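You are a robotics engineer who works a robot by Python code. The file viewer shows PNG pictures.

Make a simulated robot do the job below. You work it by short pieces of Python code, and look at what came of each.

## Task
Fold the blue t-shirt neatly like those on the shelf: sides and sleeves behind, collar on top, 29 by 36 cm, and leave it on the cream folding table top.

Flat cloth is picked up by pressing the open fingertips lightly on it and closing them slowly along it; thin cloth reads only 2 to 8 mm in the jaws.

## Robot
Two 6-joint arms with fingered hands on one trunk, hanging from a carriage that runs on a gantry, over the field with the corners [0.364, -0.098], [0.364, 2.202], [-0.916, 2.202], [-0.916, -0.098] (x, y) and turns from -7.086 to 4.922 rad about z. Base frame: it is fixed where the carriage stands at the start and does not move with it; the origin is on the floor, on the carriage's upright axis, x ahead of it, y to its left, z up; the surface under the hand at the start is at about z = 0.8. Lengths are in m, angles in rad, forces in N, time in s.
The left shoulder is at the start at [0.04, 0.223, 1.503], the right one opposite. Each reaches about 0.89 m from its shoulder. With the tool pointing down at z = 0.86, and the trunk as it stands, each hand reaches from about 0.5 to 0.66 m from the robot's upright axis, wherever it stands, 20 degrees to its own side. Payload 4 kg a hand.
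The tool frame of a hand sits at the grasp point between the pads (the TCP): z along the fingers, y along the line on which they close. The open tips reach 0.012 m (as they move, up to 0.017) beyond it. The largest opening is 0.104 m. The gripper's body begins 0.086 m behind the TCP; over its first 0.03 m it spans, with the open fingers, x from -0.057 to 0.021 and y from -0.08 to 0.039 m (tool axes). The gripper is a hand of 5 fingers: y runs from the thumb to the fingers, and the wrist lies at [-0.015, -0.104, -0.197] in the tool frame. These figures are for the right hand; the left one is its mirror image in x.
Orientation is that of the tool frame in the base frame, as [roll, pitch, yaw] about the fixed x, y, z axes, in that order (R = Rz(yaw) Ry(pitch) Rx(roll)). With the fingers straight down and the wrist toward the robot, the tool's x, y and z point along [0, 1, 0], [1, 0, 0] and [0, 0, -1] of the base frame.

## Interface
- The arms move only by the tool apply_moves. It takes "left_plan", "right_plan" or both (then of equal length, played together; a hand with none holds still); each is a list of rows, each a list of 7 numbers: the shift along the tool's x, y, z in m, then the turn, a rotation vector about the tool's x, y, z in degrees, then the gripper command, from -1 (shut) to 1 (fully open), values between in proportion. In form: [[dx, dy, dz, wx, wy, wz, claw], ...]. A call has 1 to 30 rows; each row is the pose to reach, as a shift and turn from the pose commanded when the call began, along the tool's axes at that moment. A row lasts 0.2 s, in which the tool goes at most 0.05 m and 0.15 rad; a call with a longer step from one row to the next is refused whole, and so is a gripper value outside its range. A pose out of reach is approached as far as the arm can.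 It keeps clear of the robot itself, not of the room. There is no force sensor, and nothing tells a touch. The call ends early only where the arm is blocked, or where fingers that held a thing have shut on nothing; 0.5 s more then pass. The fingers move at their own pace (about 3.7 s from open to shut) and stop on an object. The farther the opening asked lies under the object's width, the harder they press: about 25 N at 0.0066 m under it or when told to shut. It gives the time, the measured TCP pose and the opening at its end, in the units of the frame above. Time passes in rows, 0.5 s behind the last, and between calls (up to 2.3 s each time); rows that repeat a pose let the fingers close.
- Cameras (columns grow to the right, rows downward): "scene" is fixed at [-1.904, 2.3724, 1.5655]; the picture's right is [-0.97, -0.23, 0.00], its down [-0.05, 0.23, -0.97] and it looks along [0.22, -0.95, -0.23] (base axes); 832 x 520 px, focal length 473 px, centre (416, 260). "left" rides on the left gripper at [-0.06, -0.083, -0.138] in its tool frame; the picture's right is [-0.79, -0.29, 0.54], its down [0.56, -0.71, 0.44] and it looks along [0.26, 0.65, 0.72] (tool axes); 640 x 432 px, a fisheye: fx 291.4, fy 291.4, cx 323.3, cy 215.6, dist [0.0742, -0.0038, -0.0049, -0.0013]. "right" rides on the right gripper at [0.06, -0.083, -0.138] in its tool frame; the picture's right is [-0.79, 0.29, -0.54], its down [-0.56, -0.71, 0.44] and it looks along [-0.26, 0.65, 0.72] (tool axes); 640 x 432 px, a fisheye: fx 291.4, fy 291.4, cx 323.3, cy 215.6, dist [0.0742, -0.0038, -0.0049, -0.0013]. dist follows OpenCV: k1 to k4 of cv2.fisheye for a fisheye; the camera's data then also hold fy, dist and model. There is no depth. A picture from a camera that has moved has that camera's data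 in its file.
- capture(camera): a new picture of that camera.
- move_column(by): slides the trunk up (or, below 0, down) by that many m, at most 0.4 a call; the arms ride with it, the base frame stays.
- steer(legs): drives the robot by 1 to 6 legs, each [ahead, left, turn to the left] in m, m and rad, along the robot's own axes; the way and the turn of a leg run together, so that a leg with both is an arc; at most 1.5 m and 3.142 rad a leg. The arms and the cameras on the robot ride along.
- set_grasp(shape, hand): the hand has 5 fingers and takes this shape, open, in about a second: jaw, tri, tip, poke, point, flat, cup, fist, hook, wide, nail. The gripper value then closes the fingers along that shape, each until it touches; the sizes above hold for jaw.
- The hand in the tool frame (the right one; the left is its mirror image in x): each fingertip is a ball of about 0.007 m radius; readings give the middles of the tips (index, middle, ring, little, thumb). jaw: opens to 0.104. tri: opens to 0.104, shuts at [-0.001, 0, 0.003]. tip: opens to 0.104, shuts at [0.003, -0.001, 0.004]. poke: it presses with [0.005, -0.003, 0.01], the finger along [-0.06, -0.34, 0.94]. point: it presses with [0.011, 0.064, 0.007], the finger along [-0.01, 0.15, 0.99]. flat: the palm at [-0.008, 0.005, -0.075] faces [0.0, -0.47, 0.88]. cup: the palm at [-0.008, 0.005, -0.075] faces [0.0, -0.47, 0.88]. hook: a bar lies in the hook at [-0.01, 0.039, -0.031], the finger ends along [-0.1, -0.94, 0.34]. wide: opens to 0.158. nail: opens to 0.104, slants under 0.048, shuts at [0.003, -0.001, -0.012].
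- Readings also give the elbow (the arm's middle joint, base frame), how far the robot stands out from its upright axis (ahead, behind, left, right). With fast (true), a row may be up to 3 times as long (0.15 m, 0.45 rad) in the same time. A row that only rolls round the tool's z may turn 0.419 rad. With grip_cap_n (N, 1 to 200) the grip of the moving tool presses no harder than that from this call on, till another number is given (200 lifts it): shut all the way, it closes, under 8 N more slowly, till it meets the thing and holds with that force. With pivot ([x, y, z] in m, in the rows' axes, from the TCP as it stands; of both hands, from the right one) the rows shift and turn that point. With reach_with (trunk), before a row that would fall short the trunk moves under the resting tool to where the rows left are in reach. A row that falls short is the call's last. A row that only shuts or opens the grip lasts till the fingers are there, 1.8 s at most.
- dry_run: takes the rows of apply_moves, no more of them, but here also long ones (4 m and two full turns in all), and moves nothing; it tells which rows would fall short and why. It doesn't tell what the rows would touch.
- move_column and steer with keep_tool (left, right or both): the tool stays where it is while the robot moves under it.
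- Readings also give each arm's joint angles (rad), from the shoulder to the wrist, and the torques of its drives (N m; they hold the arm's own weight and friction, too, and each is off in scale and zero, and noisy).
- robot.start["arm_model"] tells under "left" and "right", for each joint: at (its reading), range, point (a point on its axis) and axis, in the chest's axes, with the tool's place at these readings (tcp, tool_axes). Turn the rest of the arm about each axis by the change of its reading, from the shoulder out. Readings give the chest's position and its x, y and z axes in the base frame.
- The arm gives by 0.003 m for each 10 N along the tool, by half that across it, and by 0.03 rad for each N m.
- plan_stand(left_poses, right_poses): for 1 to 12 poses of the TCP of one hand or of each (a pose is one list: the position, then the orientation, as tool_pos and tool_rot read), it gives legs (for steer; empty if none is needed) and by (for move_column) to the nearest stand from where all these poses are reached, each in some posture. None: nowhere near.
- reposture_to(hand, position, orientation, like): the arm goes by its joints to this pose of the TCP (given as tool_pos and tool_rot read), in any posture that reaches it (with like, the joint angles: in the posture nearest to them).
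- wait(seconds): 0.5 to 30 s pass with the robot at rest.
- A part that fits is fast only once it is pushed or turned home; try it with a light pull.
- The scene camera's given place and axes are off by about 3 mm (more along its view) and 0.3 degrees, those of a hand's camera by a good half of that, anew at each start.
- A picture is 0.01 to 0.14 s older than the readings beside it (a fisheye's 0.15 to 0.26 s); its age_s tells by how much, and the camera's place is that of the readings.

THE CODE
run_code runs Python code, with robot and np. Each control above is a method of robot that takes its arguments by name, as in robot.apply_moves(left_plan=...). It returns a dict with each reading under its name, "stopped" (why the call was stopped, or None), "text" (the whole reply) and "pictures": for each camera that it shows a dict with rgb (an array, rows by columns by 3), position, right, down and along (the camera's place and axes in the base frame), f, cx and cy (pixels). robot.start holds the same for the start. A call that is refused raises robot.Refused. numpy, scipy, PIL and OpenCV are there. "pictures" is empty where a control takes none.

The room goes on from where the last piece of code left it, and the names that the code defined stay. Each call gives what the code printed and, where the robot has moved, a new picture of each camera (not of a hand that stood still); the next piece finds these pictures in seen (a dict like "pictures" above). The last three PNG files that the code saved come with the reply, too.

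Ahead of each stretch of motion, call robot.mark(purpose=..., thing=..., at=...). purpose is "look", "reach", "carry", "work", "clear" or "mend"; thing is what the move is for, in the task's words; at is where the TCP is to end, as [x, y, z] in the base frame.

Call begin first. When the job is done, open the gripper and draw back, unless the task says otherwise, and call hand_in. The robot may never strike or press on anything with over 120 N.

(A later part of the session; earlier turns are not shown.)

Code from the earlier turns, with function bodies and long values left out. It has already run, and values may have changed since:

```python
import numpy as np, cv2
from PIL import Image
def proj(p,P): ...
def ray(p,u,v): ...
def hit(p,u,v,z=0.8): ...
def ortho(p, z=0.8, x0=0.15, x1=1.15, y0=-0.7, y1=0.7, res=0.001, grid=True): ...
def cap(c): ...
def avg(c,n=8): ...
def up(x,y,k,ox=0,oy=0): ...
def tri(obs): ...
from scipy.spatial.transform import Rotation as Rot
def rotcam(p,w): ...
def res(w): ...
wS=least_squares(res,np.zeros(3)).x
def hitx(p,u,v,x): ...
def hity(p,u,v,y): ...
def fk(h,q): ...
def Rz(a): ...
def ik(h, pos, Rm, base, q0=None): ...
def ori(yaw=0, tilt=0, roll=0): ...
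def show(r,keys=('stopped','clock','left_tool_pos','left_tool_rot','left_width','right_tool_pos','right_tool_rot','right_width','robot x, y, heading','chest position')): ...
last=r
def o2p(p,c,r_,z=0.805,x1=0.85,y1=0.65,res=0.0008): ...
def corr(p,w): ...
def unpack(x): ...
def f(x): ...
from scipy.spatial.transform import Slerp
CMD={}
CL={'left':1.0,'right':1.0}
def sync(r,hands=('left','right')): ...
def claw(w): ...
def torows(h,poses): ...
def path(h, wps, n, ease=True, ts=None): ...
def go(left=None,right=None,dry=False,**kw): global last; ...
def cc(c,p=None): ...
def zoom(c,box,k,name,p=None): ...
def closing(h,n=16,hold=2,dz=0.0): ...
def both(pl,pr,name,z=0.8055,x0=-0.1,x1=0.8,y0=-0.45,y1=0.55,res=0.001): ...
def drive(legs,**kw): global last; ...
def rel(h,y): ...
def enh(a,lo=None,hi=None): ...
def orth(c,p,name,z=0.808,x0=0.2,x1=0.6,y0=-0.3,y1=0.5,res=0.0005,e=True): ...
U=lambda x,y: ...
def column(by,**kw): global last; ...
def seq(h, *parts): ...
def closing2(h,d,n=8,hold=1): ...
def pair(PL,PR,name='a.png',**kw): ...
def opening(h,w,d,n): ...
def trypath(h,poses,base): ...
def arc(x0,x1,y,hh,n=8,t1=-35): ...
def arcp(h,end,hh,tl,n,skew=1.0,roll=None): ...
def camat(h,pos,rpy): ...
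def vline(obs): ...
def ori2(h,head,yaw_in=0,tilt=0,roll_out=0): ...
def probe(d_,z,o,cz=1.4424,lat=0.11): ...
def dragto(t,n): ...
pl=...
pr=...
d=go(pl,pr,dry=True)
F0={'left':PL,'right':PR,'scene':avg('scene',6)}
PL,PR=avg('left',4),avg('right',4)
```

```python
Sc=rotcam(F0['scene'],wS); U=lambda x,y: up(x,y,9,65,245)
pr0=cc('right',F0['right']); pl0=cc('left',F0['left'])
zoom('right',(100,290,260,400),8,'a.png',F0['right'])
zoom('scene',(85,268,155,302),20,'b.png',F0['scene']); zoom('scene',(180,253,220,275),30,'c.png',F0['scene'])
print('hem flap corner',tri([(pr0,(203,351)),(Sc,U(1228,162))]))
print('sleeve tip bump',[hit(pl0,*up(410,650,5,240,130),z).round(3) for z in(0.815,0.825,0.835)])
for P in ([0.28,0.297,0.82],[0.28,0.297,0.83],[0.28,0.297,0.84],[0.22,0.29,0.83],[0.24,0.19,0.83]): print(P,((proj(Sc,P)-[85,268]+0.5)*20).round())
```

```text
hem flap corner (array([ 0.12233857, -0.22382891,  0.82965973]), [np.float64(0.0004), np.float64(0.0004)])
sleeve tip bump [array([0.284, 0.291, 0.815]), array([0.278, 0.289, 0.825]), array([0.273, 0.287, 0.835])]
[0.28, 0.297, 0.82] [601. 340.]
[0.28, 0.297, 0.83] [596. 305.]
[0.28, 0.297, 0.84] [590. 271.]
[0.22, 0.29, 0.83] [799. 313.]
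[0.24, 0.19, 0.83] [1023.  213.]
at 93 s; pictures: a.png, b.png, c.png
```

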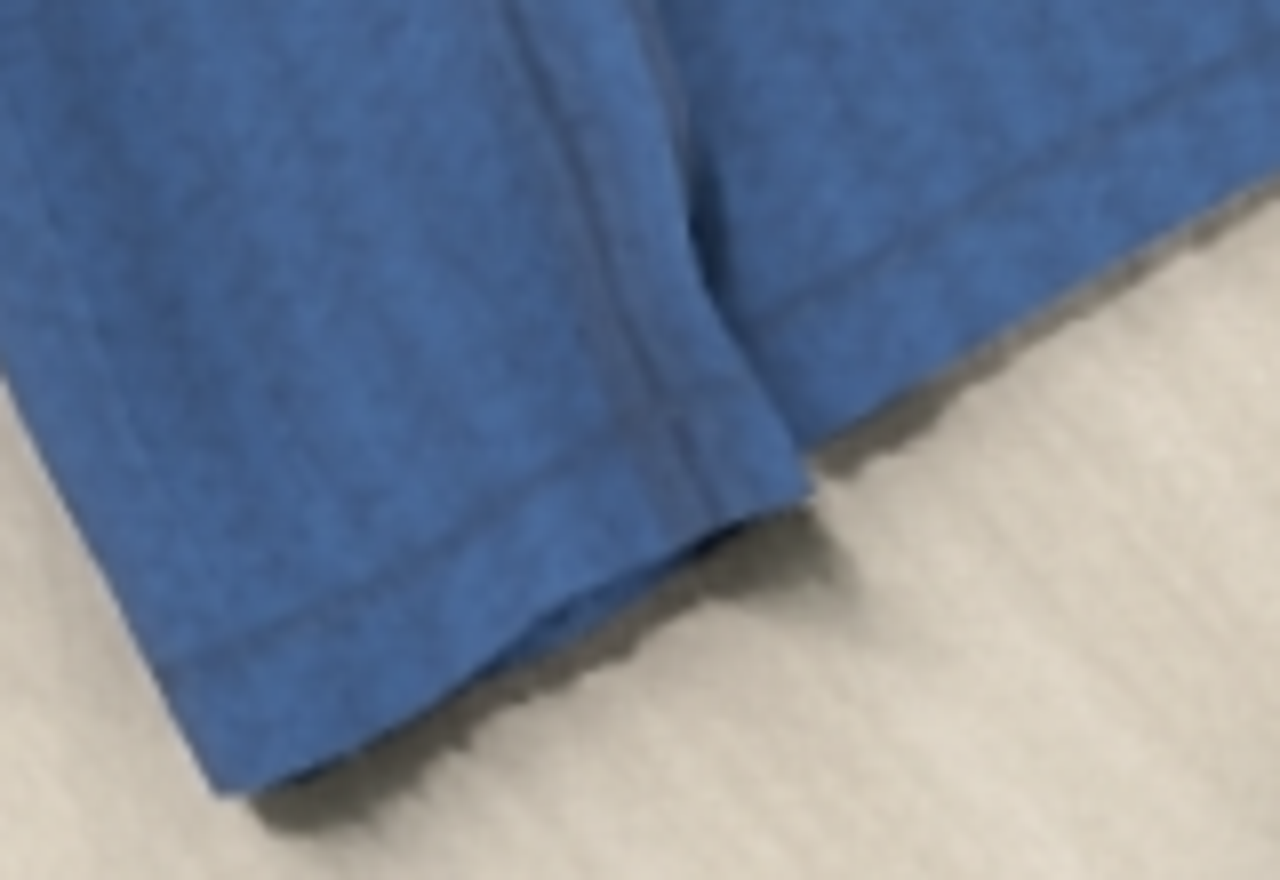

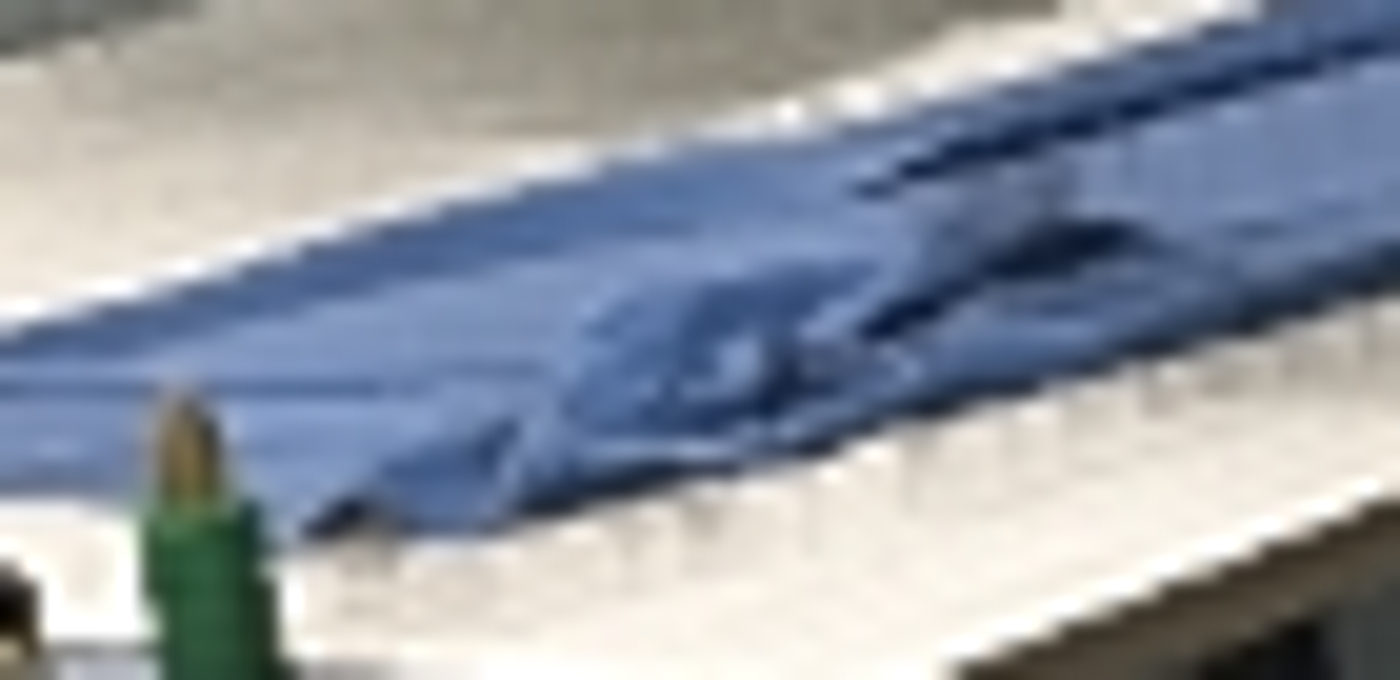

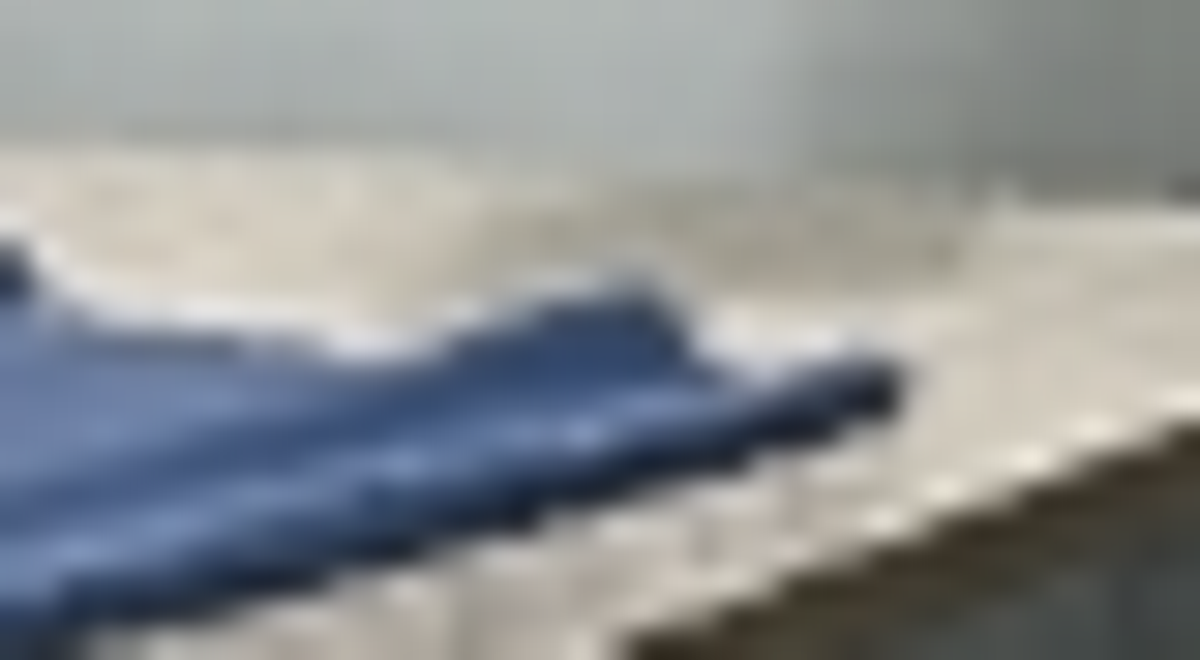

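```python
sync(last)
pl=path('left',[([0.20,0.29,0.90],ori(-14,-6),claw(0.05)),([0.270,0.29,0.862],ori(-10,-3),claw(0.046)),([0.272,0.29,0.827],ori(-10,-3),claw(0.046))],11)
pr=path('right',[([0.09,-0.206,0.895],ori(0,-12),claw(0.05)),([0.120,-0.204,0.858],ori(-8,-12),claw(0.046)),([0.118,-0.204,0.8245],ori(-8,-12),claw(0.046))],11)
d=go(pl,pr,dry=True)
if 'every row is in reach' in d['text']:
    r=go(pl,pr)
    PL,PR=avg('left',3),avg('right',3)
    Image.fromarray(enh(PL['rgb'][120:400,230:560])).resize((1320,1120),Image.BICUBIC).save('a.png')
    Image.fromarray(enh(PR['rgb'][120:400,120:450])).resize((1320,1120),Image.BICUBIC).save('b.png')
```

```text
every row is in reach
left fingertips at the last pose, as now bent (base frame): [[0.312, 0.273, 0.821], [0.315, 0.292, 0.821], [0.32, 0.312, 0.824], [0.324, 0.333, 0.837], [0.23, 0.297, 0.827]]
right fingertips at the last pose, as now bent (base frame): [[0.159, -0.201, 0.813], [0.156, -0.219, 0.813], [0.154, -0.239, 0.817], [0.154, -0.261, 0.828], [0.076, -0.198, 0.831]]
stopped None
clock 96.7
left_tool_pos [0.2728, 0.2895, 0.827]
left_tool_rot [-3.086, -0.002, 1.394]
left_width 0.0465
right_tool_pos [0.1179, -0.2043, 0.8255]
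right_tool_rot [-2.929, 0.0, 1.436]
right_width 0.0466
robot x, y, heading [-0.2866, 0.0255, 0.003]
chest position [-0.2838, 0.0244, 1.4424]
left cmd [0.272 0.29  0.827] tips [[-0.0082, 0.0292, 0.0037], [0.0097, 0.0302, 0.004], [0.0289, 0.0309, 0.001], [0.0496, 0.0308, -0.0119], [0.0, -0.0302, 0.0031]] tq [20.68, -0.78, -0.17, 7.68, -0.57, 0.52, 0.12] q [0.304, 0.017, 0.0, 1.089, 0.159, -0.815, -0.255]
right cmd [ 0.118  -0.204   0.8245] tips [[0.0072, 0.0304, 0.0042], [-0.0101, 0.0301, 0.004], [-0.0282, 0.0319, -0.0007], [-0.0499, 0.0313, -0.0122], [0.0003, -0.0313, 0.0031]] tq [7.31, -1.86, -0.44, 6.62, -0.84, 0.48, 0.06] q [-0.105, -0.129, 0.0, 1.566, -0.197, -1.031, 0.161]
at 97 s; pictures: scene, right, left, a.png, b.png
```

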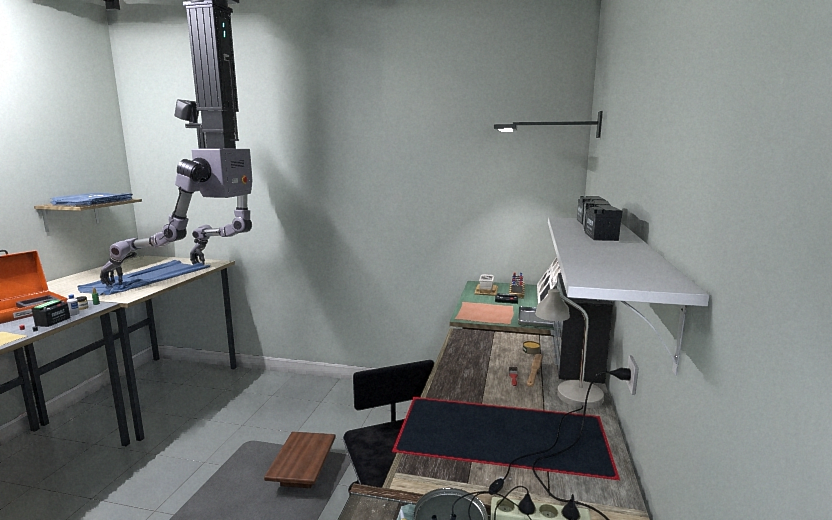

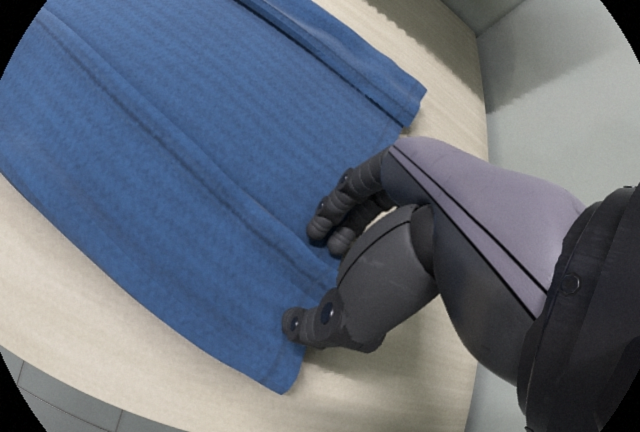

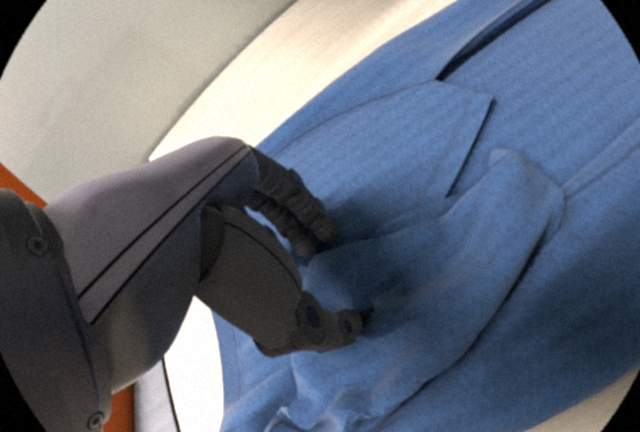

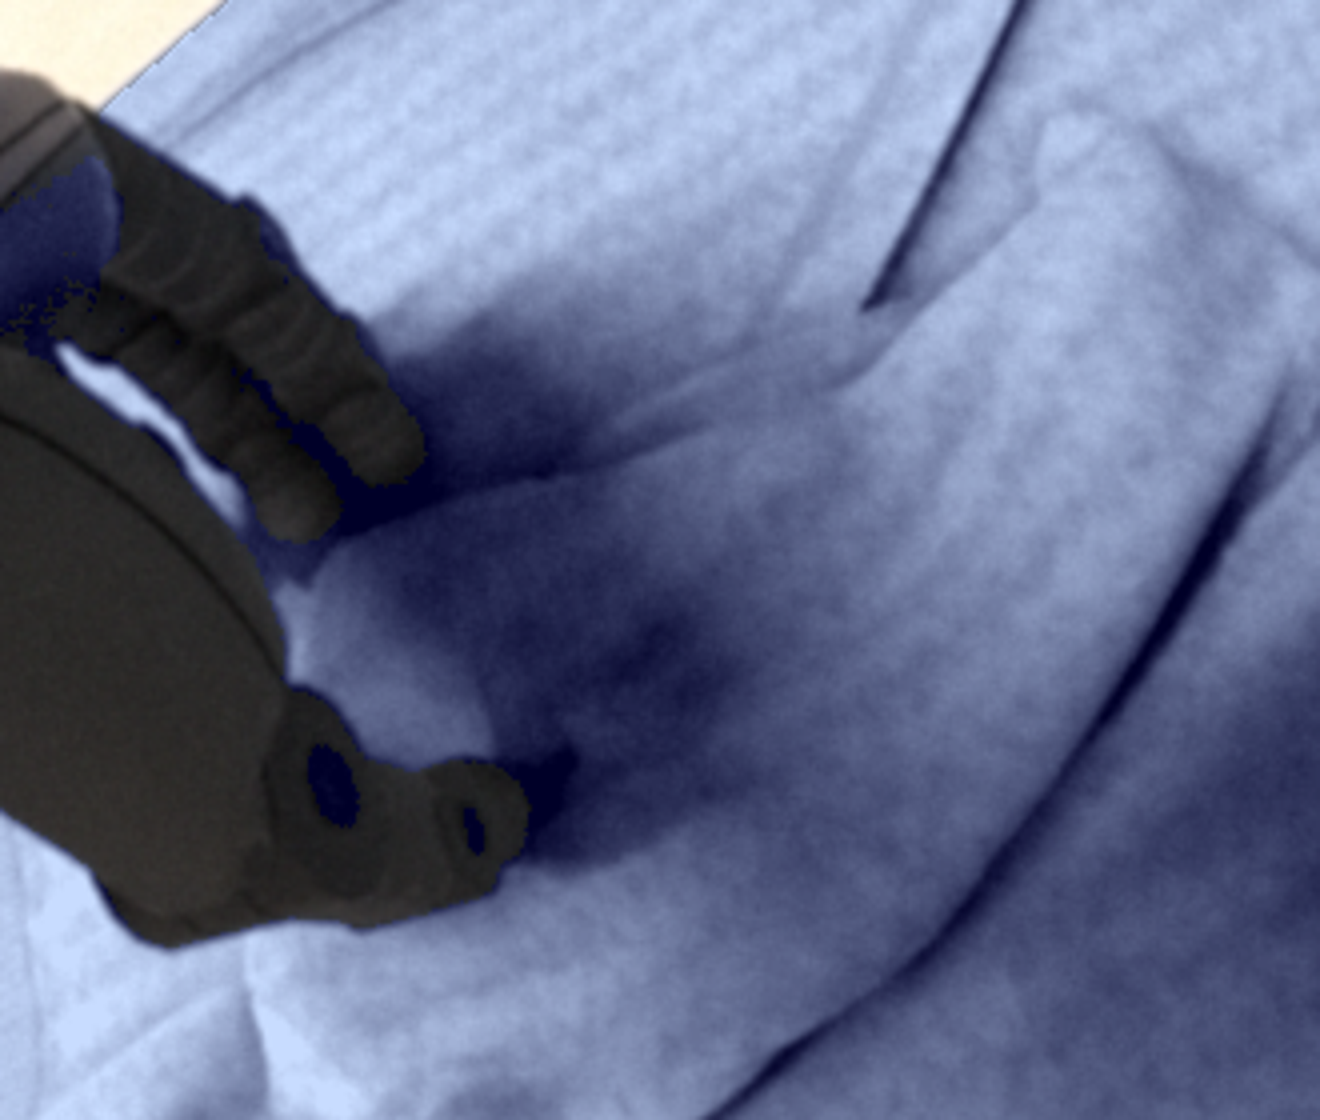

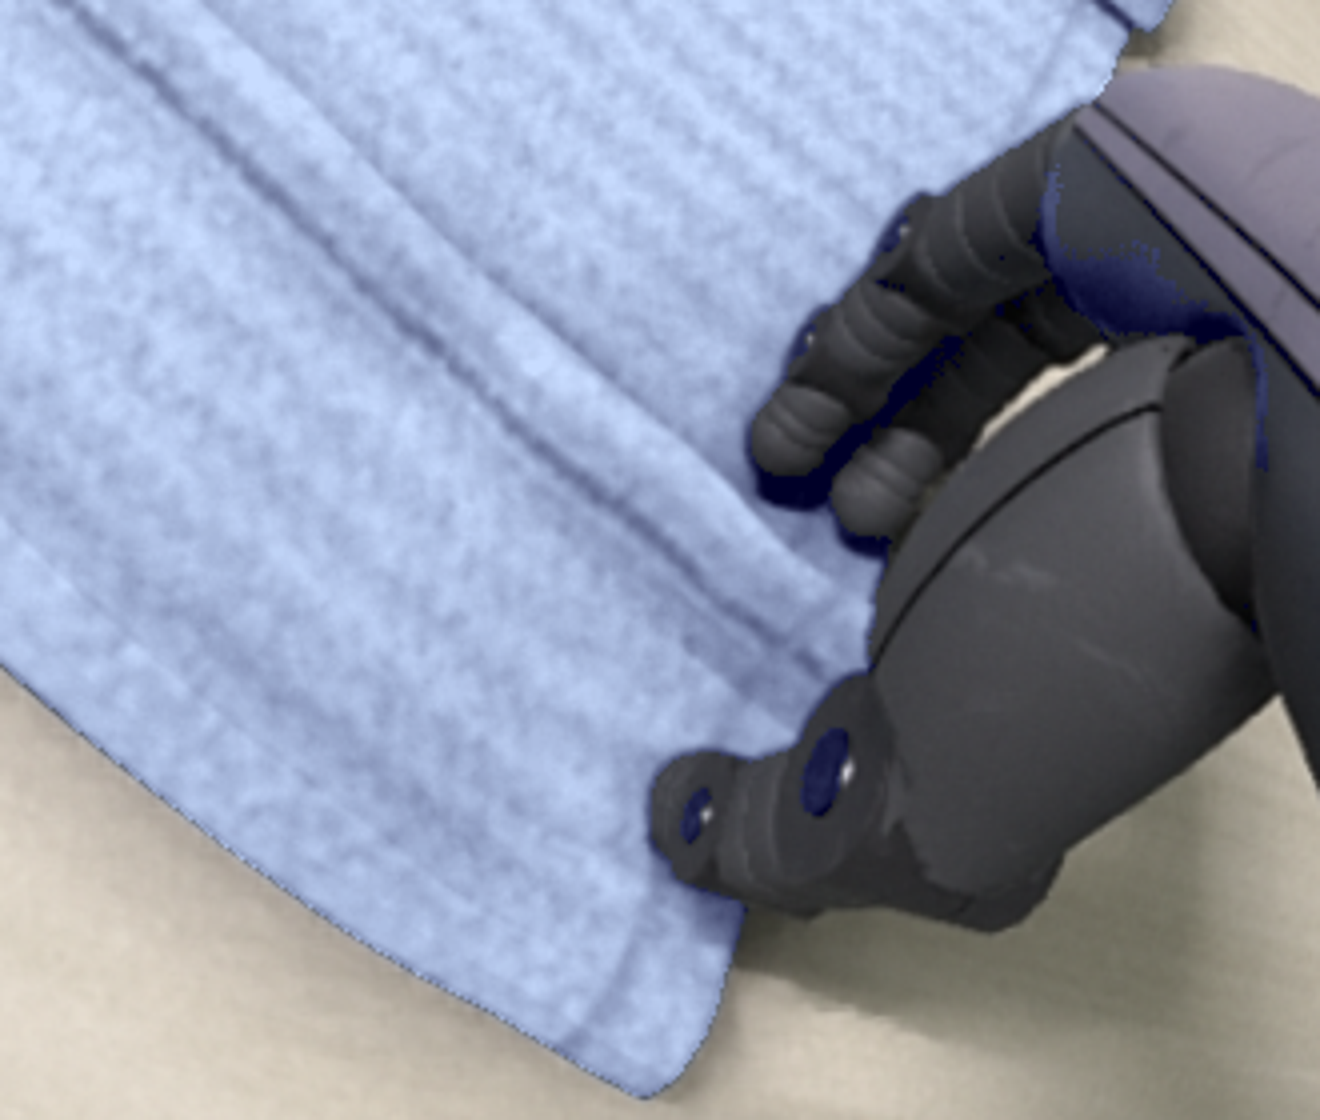

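```python
r=go(closing2('left',[0.0,0,-0.001],n=9,hold=1),closing2('right',[-0.003,0,-0.005],n=9,hold=1))
PL,PR=avg('left',2),avg('right',2)
Image.fromarray(enh(PL['rgb'][120:400,230:560])).resize((1320,1120),Image.BICUBIC).save('a.png')
Image.fromarray(enh(PR['rgb'][120:400,120:450])).resize((1320,1120),Image.BICUBIC).save('b.png')
```

```text
stopped None
clock 101.8
left_tool_pos [0.2728, 0.2896, 0.8262]
left_tool_rot [-3.087, -0.002, 1.394]
left_width 0.0041
right_tool_pos [0.1146, -0.2038, 0.8196]
right_tool_rot [-2.929, 0.0, 1.436]
right_width 0.0
robot x, y, heading [-0.2866, 0.0255, 0.003]
chest position [-0.2838, 0.0245, 1.4424]
left cmd [0.272 0.29  0.826] tips [[-0.0056, 0.0097, 0.0039], [0.01, 0.0093, 0.0032], [0.0254, 0.0047, 0.0007], [0.0436, 0.0045, -0.012], [0.0006, -0.0025, 0.0001]] tq [19.88, -0.83, -0.31, 7.81, -0.48, 0.5, 0.09] q [0.304, 0.017, 0.0, 1.086, 0.159, -0.812, -0.255]
right cmd [ 0.115  -0.204   0.8195] tips [[0.006, 0.0077, 0.0025], [-0.0098, 0.0052, 0.004], [-0.0257, -0.0002, 0.0002], [-0.0432, 0.0022, -0.0121], [-0.001, -0.0046, 0.0019]] tq [7.31, -1.82, -0.34, 6.55, -0.92, 0.41, 0.05] q [-0.11, -0.129, 0.0, 1.552, -0.199, -1.012, 0.164]
at 102 s; pictures: scene, right, left, a.png, b.png
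```

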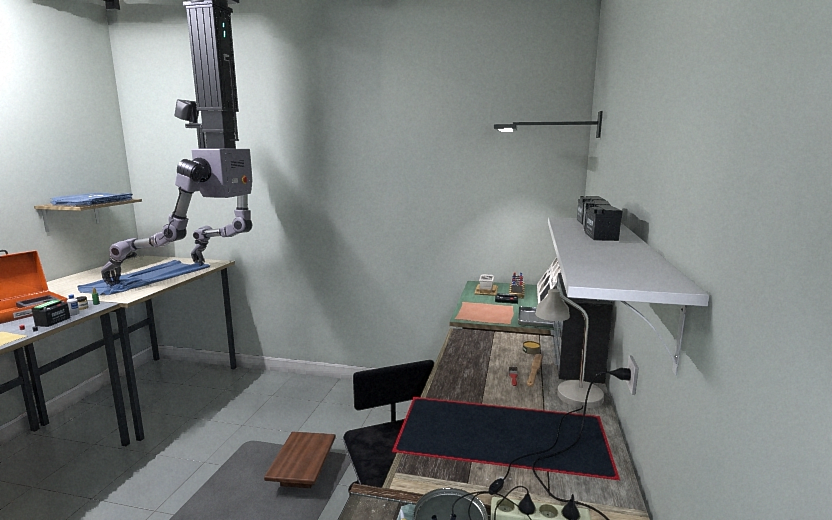

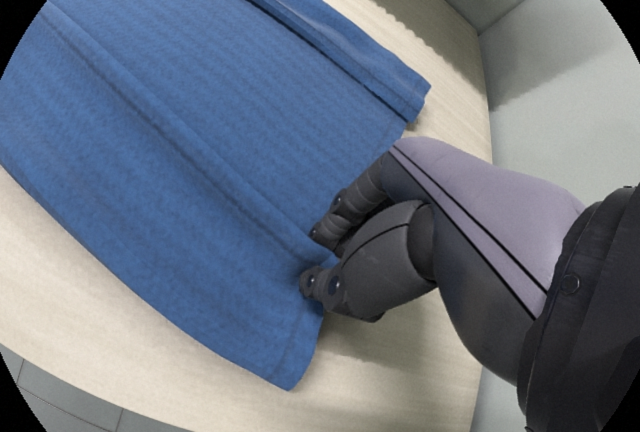

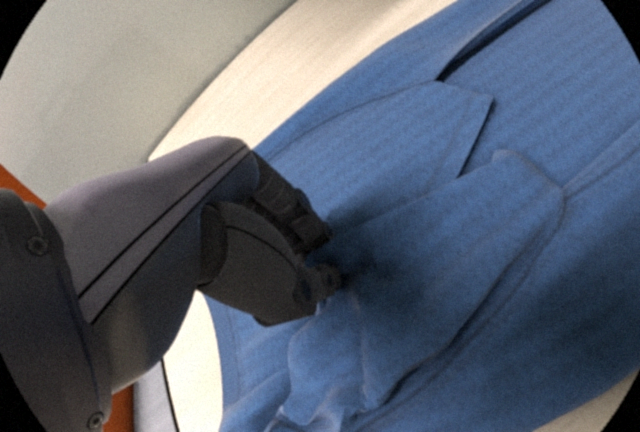

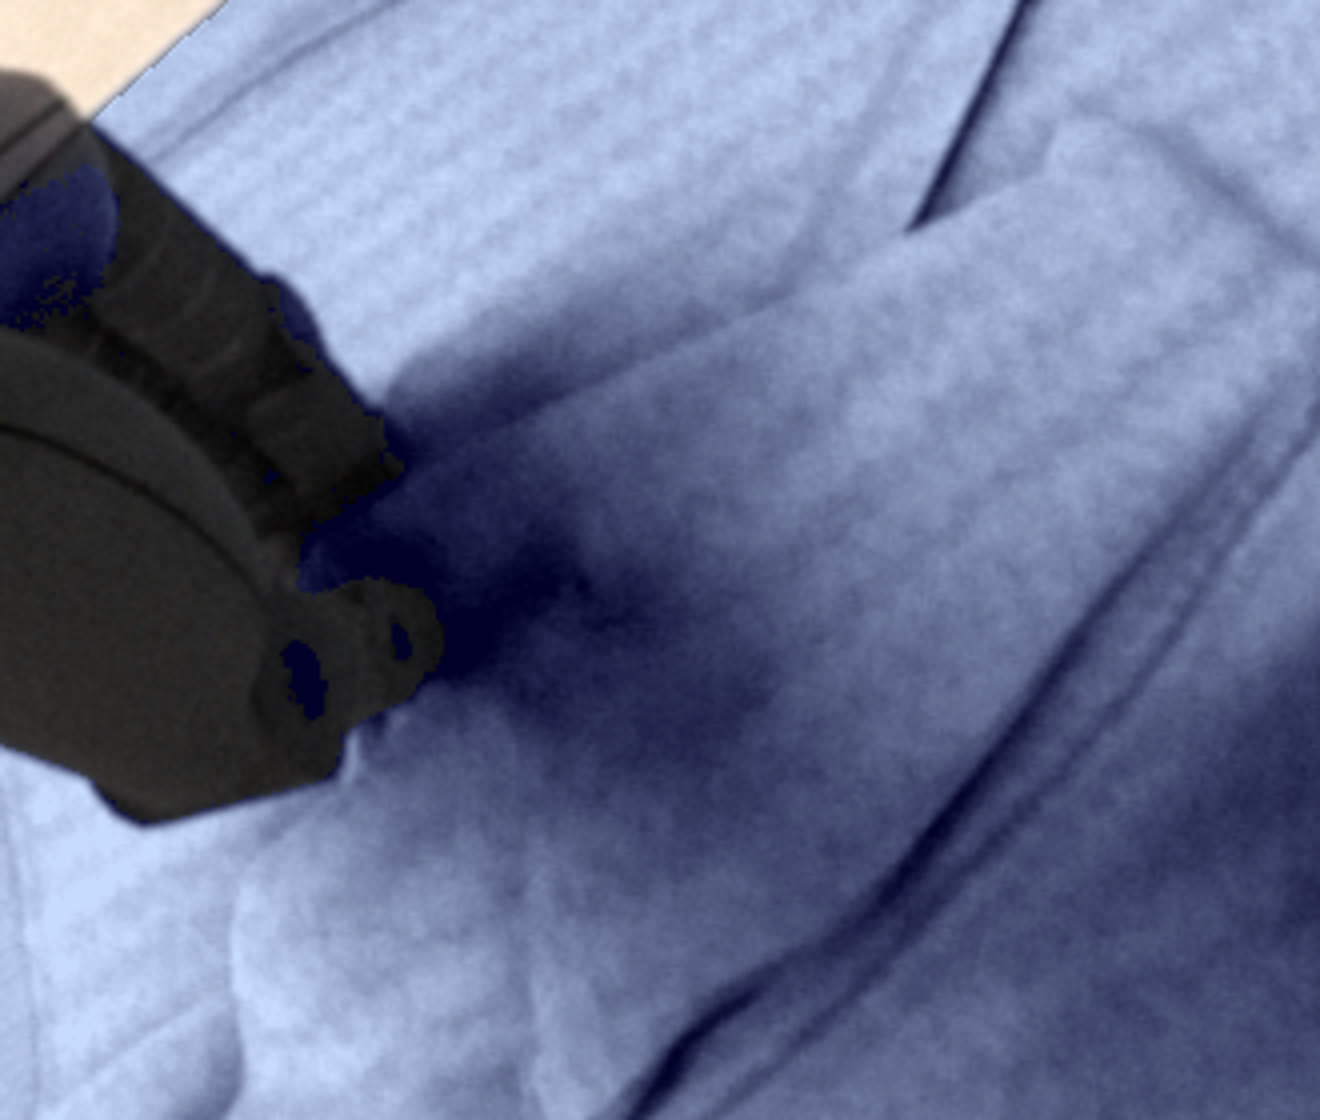

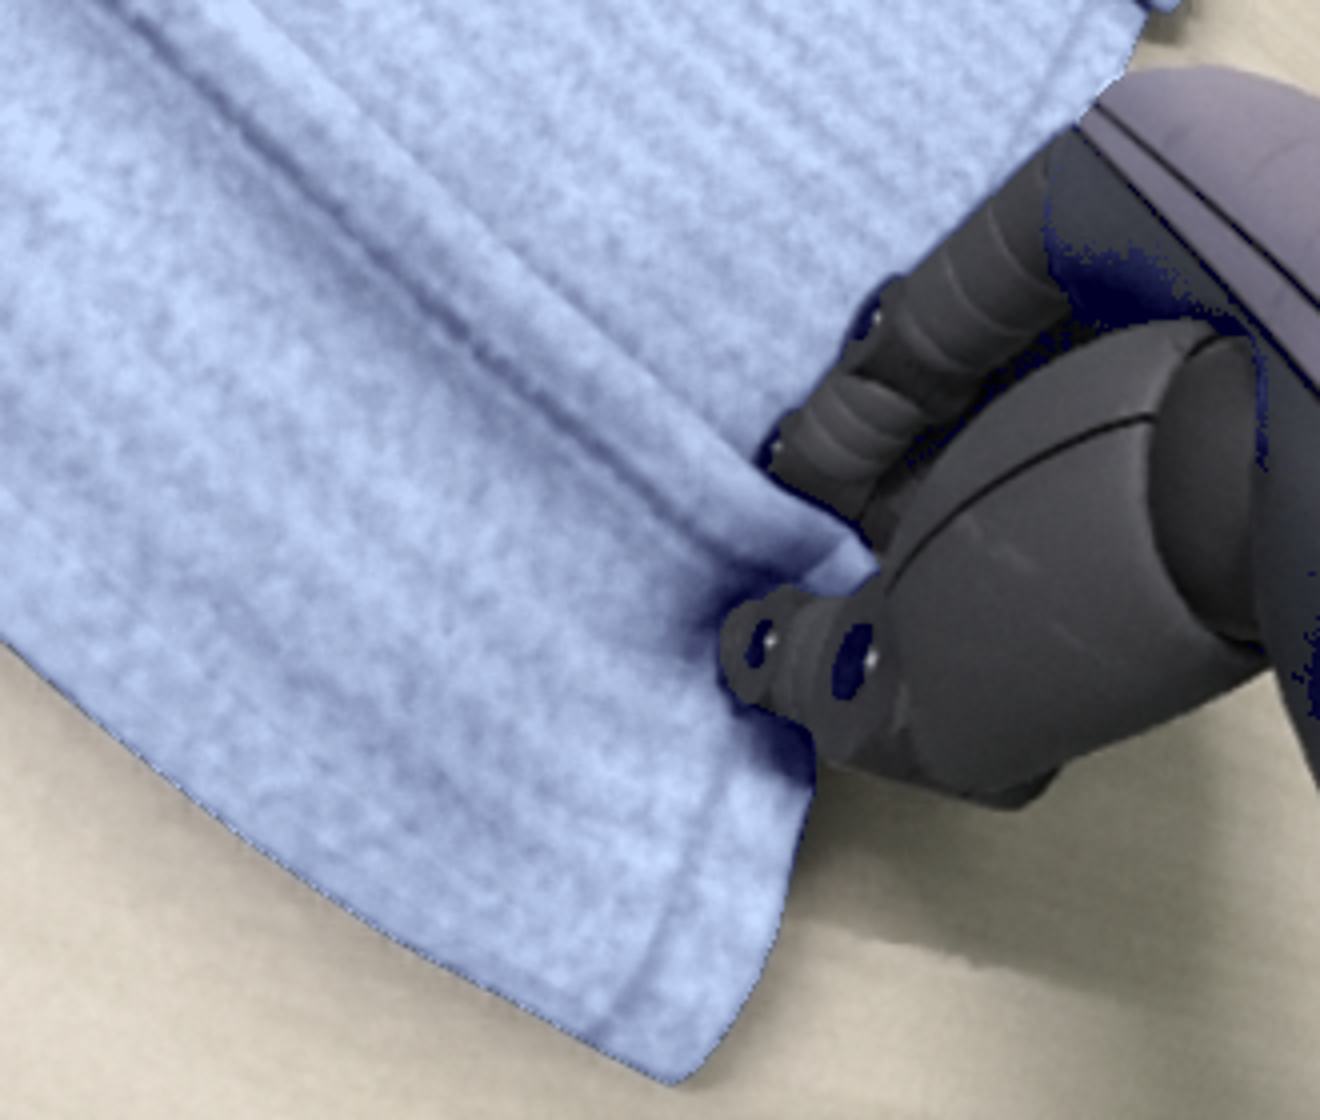

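```python
ts=[0.22,0.42,0.68,1]
pl=path('left',[([0.235,0.300,0.925],ori(-10,-10),-1),([0.13,0.312,0.965],ori(-10,-12),-1),([-0.015,0.322,0.895],ori(-8,-6),-1),([-0.145,0.300,0.845],ori(0,0),-1)],20,ts=ts)
pr=path('right',[([0.095,-0.198,0.862],ori(-6,-10),-1),([0.05,-0.192,0.876],ori(-3,-6),-1),([-0.012,-0.185,0.845],ori(3,-2),-1),([-0.052,-0.200,0.832],ori(8,0),-1)],20,ts=ts)
print([round(float(np.linalg.norm(a[0]-b[0])),3) for a,b in zip(pl,pr)])
d=go(pl,pr,dry=True)
if 'every row is in reach' in d['text']:
    robot.mark(purpose="mend",thing="near side of the blue t-shirt",at=[-0.145,0.30,0.845])
    r=go(pl,pr)
    PL,PR=avg('left',3),avg('right',3)
    pair(PL,PR,x0=-0.17,x1=0.42,res=0.0007,z=0.808)
    zoom('scene',(75,245,255,315),9,'c.png',avg('scene',5))
```

```text
[0.519, 0.519, 0.52, 0.52, 0.521, 0.521, 0.52, 0.519, 0.517, 0.515, 0.512, 0.51, 0.509, 0.509, 0.509, 0.508, 0.508, 0.508, 0.509, 0.509]
right hand would fall short: row 8, 9, 10, 11, 12, 13, 14, 15, 16, 17, 18 (row 8: the arm would meet the robot's body; short by 0.014 m and 0.017 rad; another posture of the arm reaches the last pose; with reach_with the robot looks for a place from which the rows are in reach)
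left fingertips at the last pose, as now bent (base frame): [[-0.134, 0.294, 0.841], [-0.135, 0.31, 0.842], [-0.14, 0.326, 0.844], [-0.139, 0.344, 0.857], [-0.146, 0.301, 0.845]]
right fingertips at the last pose, as now bent (base frame): [[-0.045, -0.193, 0.83], [-0.046, -0.209, 0.829], [-0.049, -0.226, 0.833], [-0.044, -0.242, 0.845], [-0.057, -0.202, 0.831]]
at 102 s; pictures: scene
```

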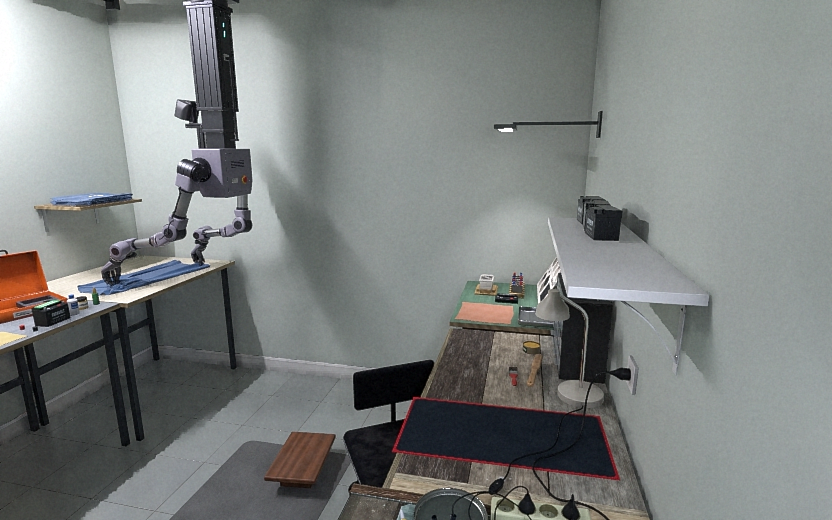

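```python
pr=path('right',[([0.095,-0.198,0.862],ori2('right',0,-4,-10,6),-1),([0.05,-0.192,0.876],ori2('right',0,0,-6,10),-1),([-0.012,-0.186,0.845],ori2('right',0,4,-2,8),-1),([-0.052,-0.201,0.832],ori2('right',0,6,0,5),-1)],20,ts=ts)
d=go(pl,pr,dry=True)
if 'every row is in reach' in d['text']:
    robot.mark(purpose="mend",thing="near side of the blue t-shirt",at=[-0.145,0.30,0.845])
    r=go(pl,pr)
    PL,PR=avg('left',3),avg('right',3)
    pair(PL,PR,x0=-0.17,x1=0.42,res=0.0007,z=0.808)
    zoom('scene',(75,245,255,315),9,'c.png',avg('scene',5))
```

```text
every row is in reach
left fingertips at the last pose, as now bent (base frame): [[-0.134, 0.294, 0.841], [-0.135, 0.31, 0.842], [-0.14, 0.326, 0.844], [-0.139, 0.344, 0.857], [-0.146, 0.301, 0.845]]
right fingertips at the last pose, as now bent (base frame): [[-0.045, -0.194, 0.83], [-0.046, -0.21, 0.828], [-0.05, -0.227, 0.83], [-0.046, -0.244, 0.841], [-0.057, -0.202, 0.831]]
stopped None
clock 106.3
left_tool_pos [-0.1445, 0.2996, 0.8457]
left_tool_rot [3.142, 0.003, 1.571]
left_width 0.0027
right_tool_pos [-0.0517, -0.2007, 0.832]
right_tool_rot [3.142, -0.086, 1.672]
right_width 0.0
robot x, y, heading [-0.2866, 0.0256, 0.003]
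chest position [-0.2838, 0.0246, 1.4424]
left cmd [-0.145  0.3    0.845] tips [[-0.0057, 0.0089, 0.0039], [0.01, 0.0093, 0.0032], [0.0256, 0.0031, 0.001], [0.0436, 0.0045, -0.012], [0.0006, -0.0025, 0.0001]] tq [-10.0, -1.13, -0.2, 6.96, -0.52, 0.56, 0.02] q [-0.948, 0.021, 0.0, 2.019, 0.012, -0.426, 0.01]
right cmd [-0.052 -0.201  0.832] tips [[0.0061, 0.0072, 0.004], [-0.0098, 0.0052, 0.004], [-0.0257, -0.0002, 0.0002], [-0.0432, 0.0022, -0.0121], [-0.001, -0.0046, 0.0019]] tq [-2.31, -0.72, -0.25, 6.24, -0.72, 0.71, 0.05] q [-0.679, -0.061, 0.0, 1.969, 0.182, -0.665, -0.23]
at 107 s; pictures: scene, right, left, a.png, c.png
```

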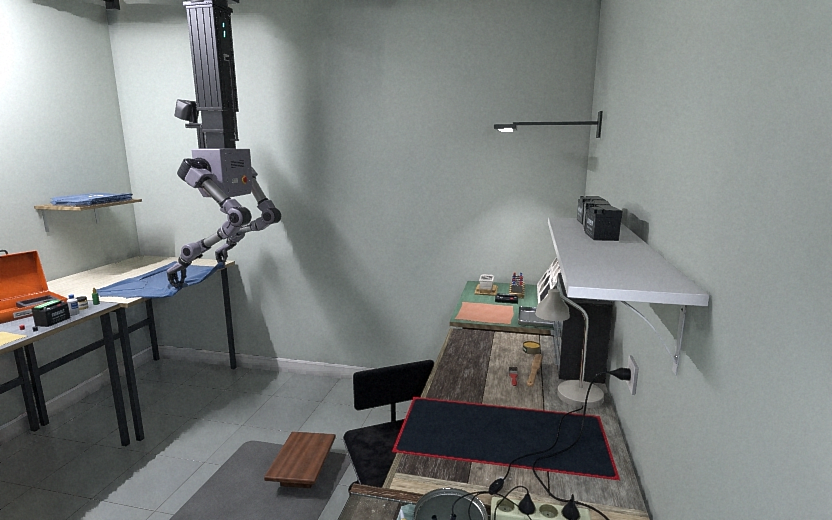

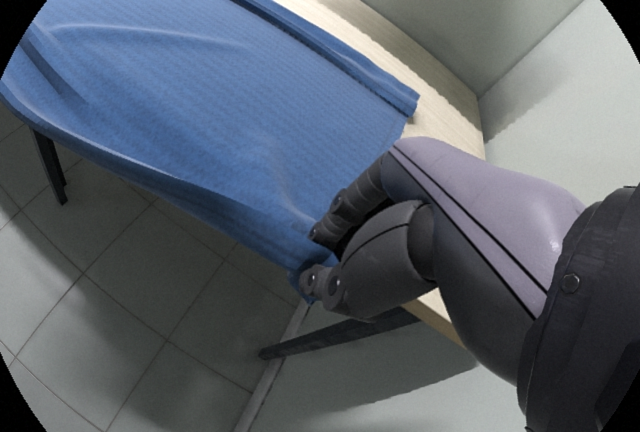

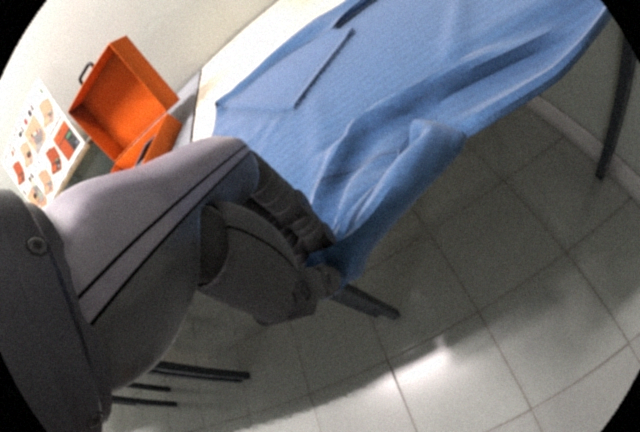

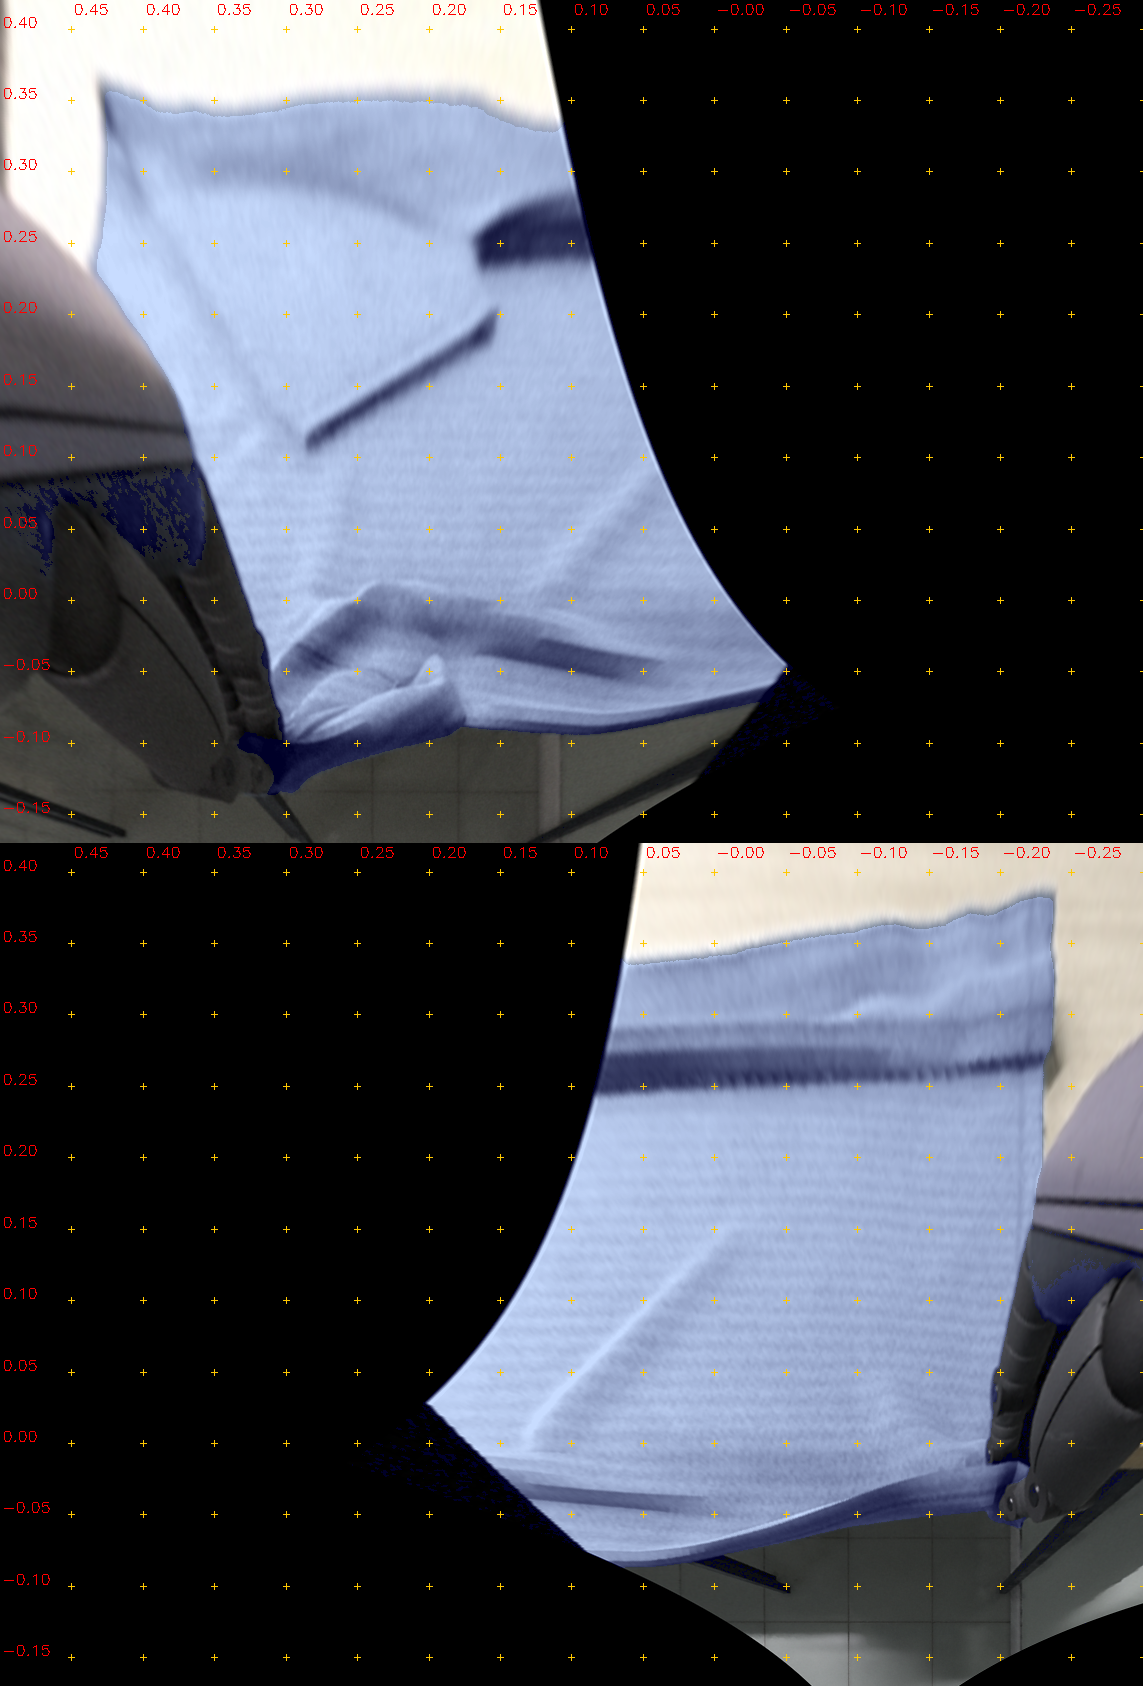

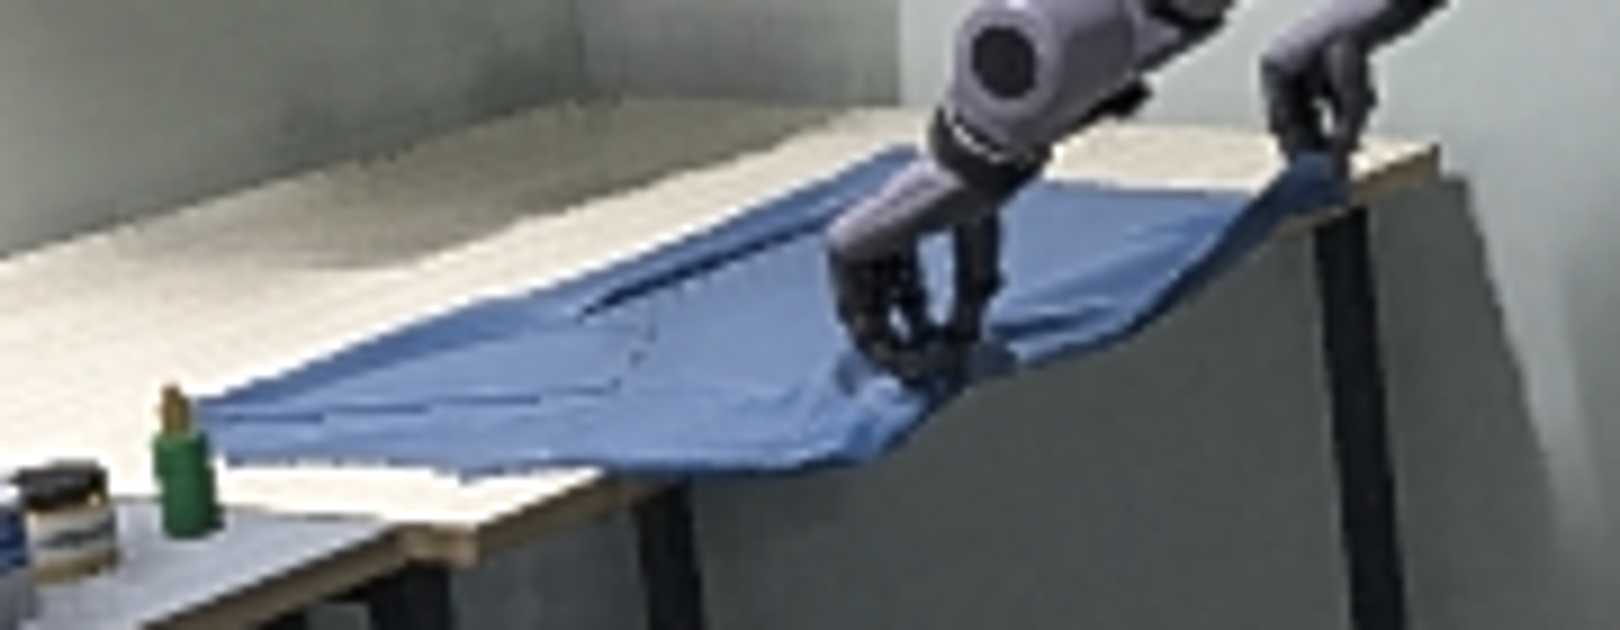

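```python
def arcq(h,end,hh,keys,n,skew=1.0):
    # keys: [(u,R),...] orientation along the arc
    p0=CMD[h][0]; end=np.array(end,float); out=[]
    sl=Slerp([0]+[k[0] for k in keys],Rot.from_matrix(np.array([CMD[h][1]]+[k[1] for k in keys])))
    for i in range(1,n+1):
        u=i/n; u=min(1,0.55*u+0.45*(3*u**2-2*u**3)); a=np.pi*u; s_=(1-np.cos(a))/2
        p=p0+(end-p0)*s_; p[2]=p0[2]+(end[2]-p0[2])*u+hh*max(np.sin(a),0)**skew
        out.append((p,sl(u).as_matrix(),-1))
    return out
pl=arcq('left',[0.158,0.313,0.842],0.115,[(0.35,ori(0,-18)),(1,ori(0,-30))],15)
pr=arcq('right',[0.119,-0.196,0.830],0.052,[(0.4,ori2('right',0,4,-10,8)),(1,ori2('right',0,2,-32,3))],15)
print([round(float(np.linalg.norm(a[0]-b[0])),3) for a,b in zip(pl,pr)])
d=go(pl,pr,dry=True)
if 'every row is in reach' in d['text']:
    robot.mark(purpose="mend",thing="near side of the blue t-shirt",at=[0.16,0.313,0.835])
    r=go(pl,pr)
    PL,PR=avg('left',3),avg('right',3)
    pair(PL,PR,x0=-0.05,x1=0.38,res=0.0006,z=0.812)
    zoom('scene',(75,245,255,315),9,'c.png',avg('scene',5))
```

```text
[0.51, 0.51, 0.51, 0.511, 0.511, 0.511, 0.511, 0.511, 0.511, 0.511, 0.511, 0.511, 0.511, 0.511, 0.511]
every row is in reach
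left fingertips at the last pose, as now bent (base frame): [[0.164, 0.307, 0.834], [0.165, 0.323, 0.835], [0.161, 0.339, 0.84], [0.169, 0.357, 0.85], [0.157, 0.314, 0.843]]
right fingertips at the last pose, as now bent (base frame): [[0.123, -0.189, 0.825], [0.121, -0.205, 0.824], [0.12, -0.222, 0.829], [0.128, -0.239, 0.838], [0.114, -0.197, 0.832]]
stopped None
clock 110.1
left_tool_pos [0.1586, 0.3126, 0.8418]
left_tool_rot [-2.618, 0.001, 1.57]
left_width 0.0027
right_tool_pos [0.1184, -0.196, 0.8308]
right_tool_rot [-2.587, -0.055, 1.605]
right_width 0.0
robot x, y, heading [-0.2867, 0.0255, 0.003]
chest position [-0.2839, 0.0244, 1.4424]
left cmd [0.158 0.313 0.842] tips [[-0.0057, 0.0089, 0.0039], [0.01, 0.0093, 0.0032], [0.0256, 0.0031, 0.001], [0.0436, 0.0045, -0.012], [0.0006, -0.0025, 0.0001]] tq [18.19, 0.15, 0.18, 7.89, -0.66, 0.24, 0.04] q [0.223, 0.037, 0.0, 1.286, 0.038, -1.389, -0.014]
right cmd [ 0.119 -0.196  0.83 ] tips [[0.0065, 0.0076, 0.0032], [-0.0098, 0.0052, 0.004], [-0.0257, -0.0002, 0.0002], [-0.0432, 0.0022, -0.0121], [-0.001, -0.0046, 0.0019]] tq [10.44, -0.97, -0.29, 6.28, -0.79, 0.19, 0.06] q [0.119, -0.086, 0.0, 1.389, -0.028, -1.417, -0.017]
at 110 s; pictures: scene, right, left, a.png, c.png
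```

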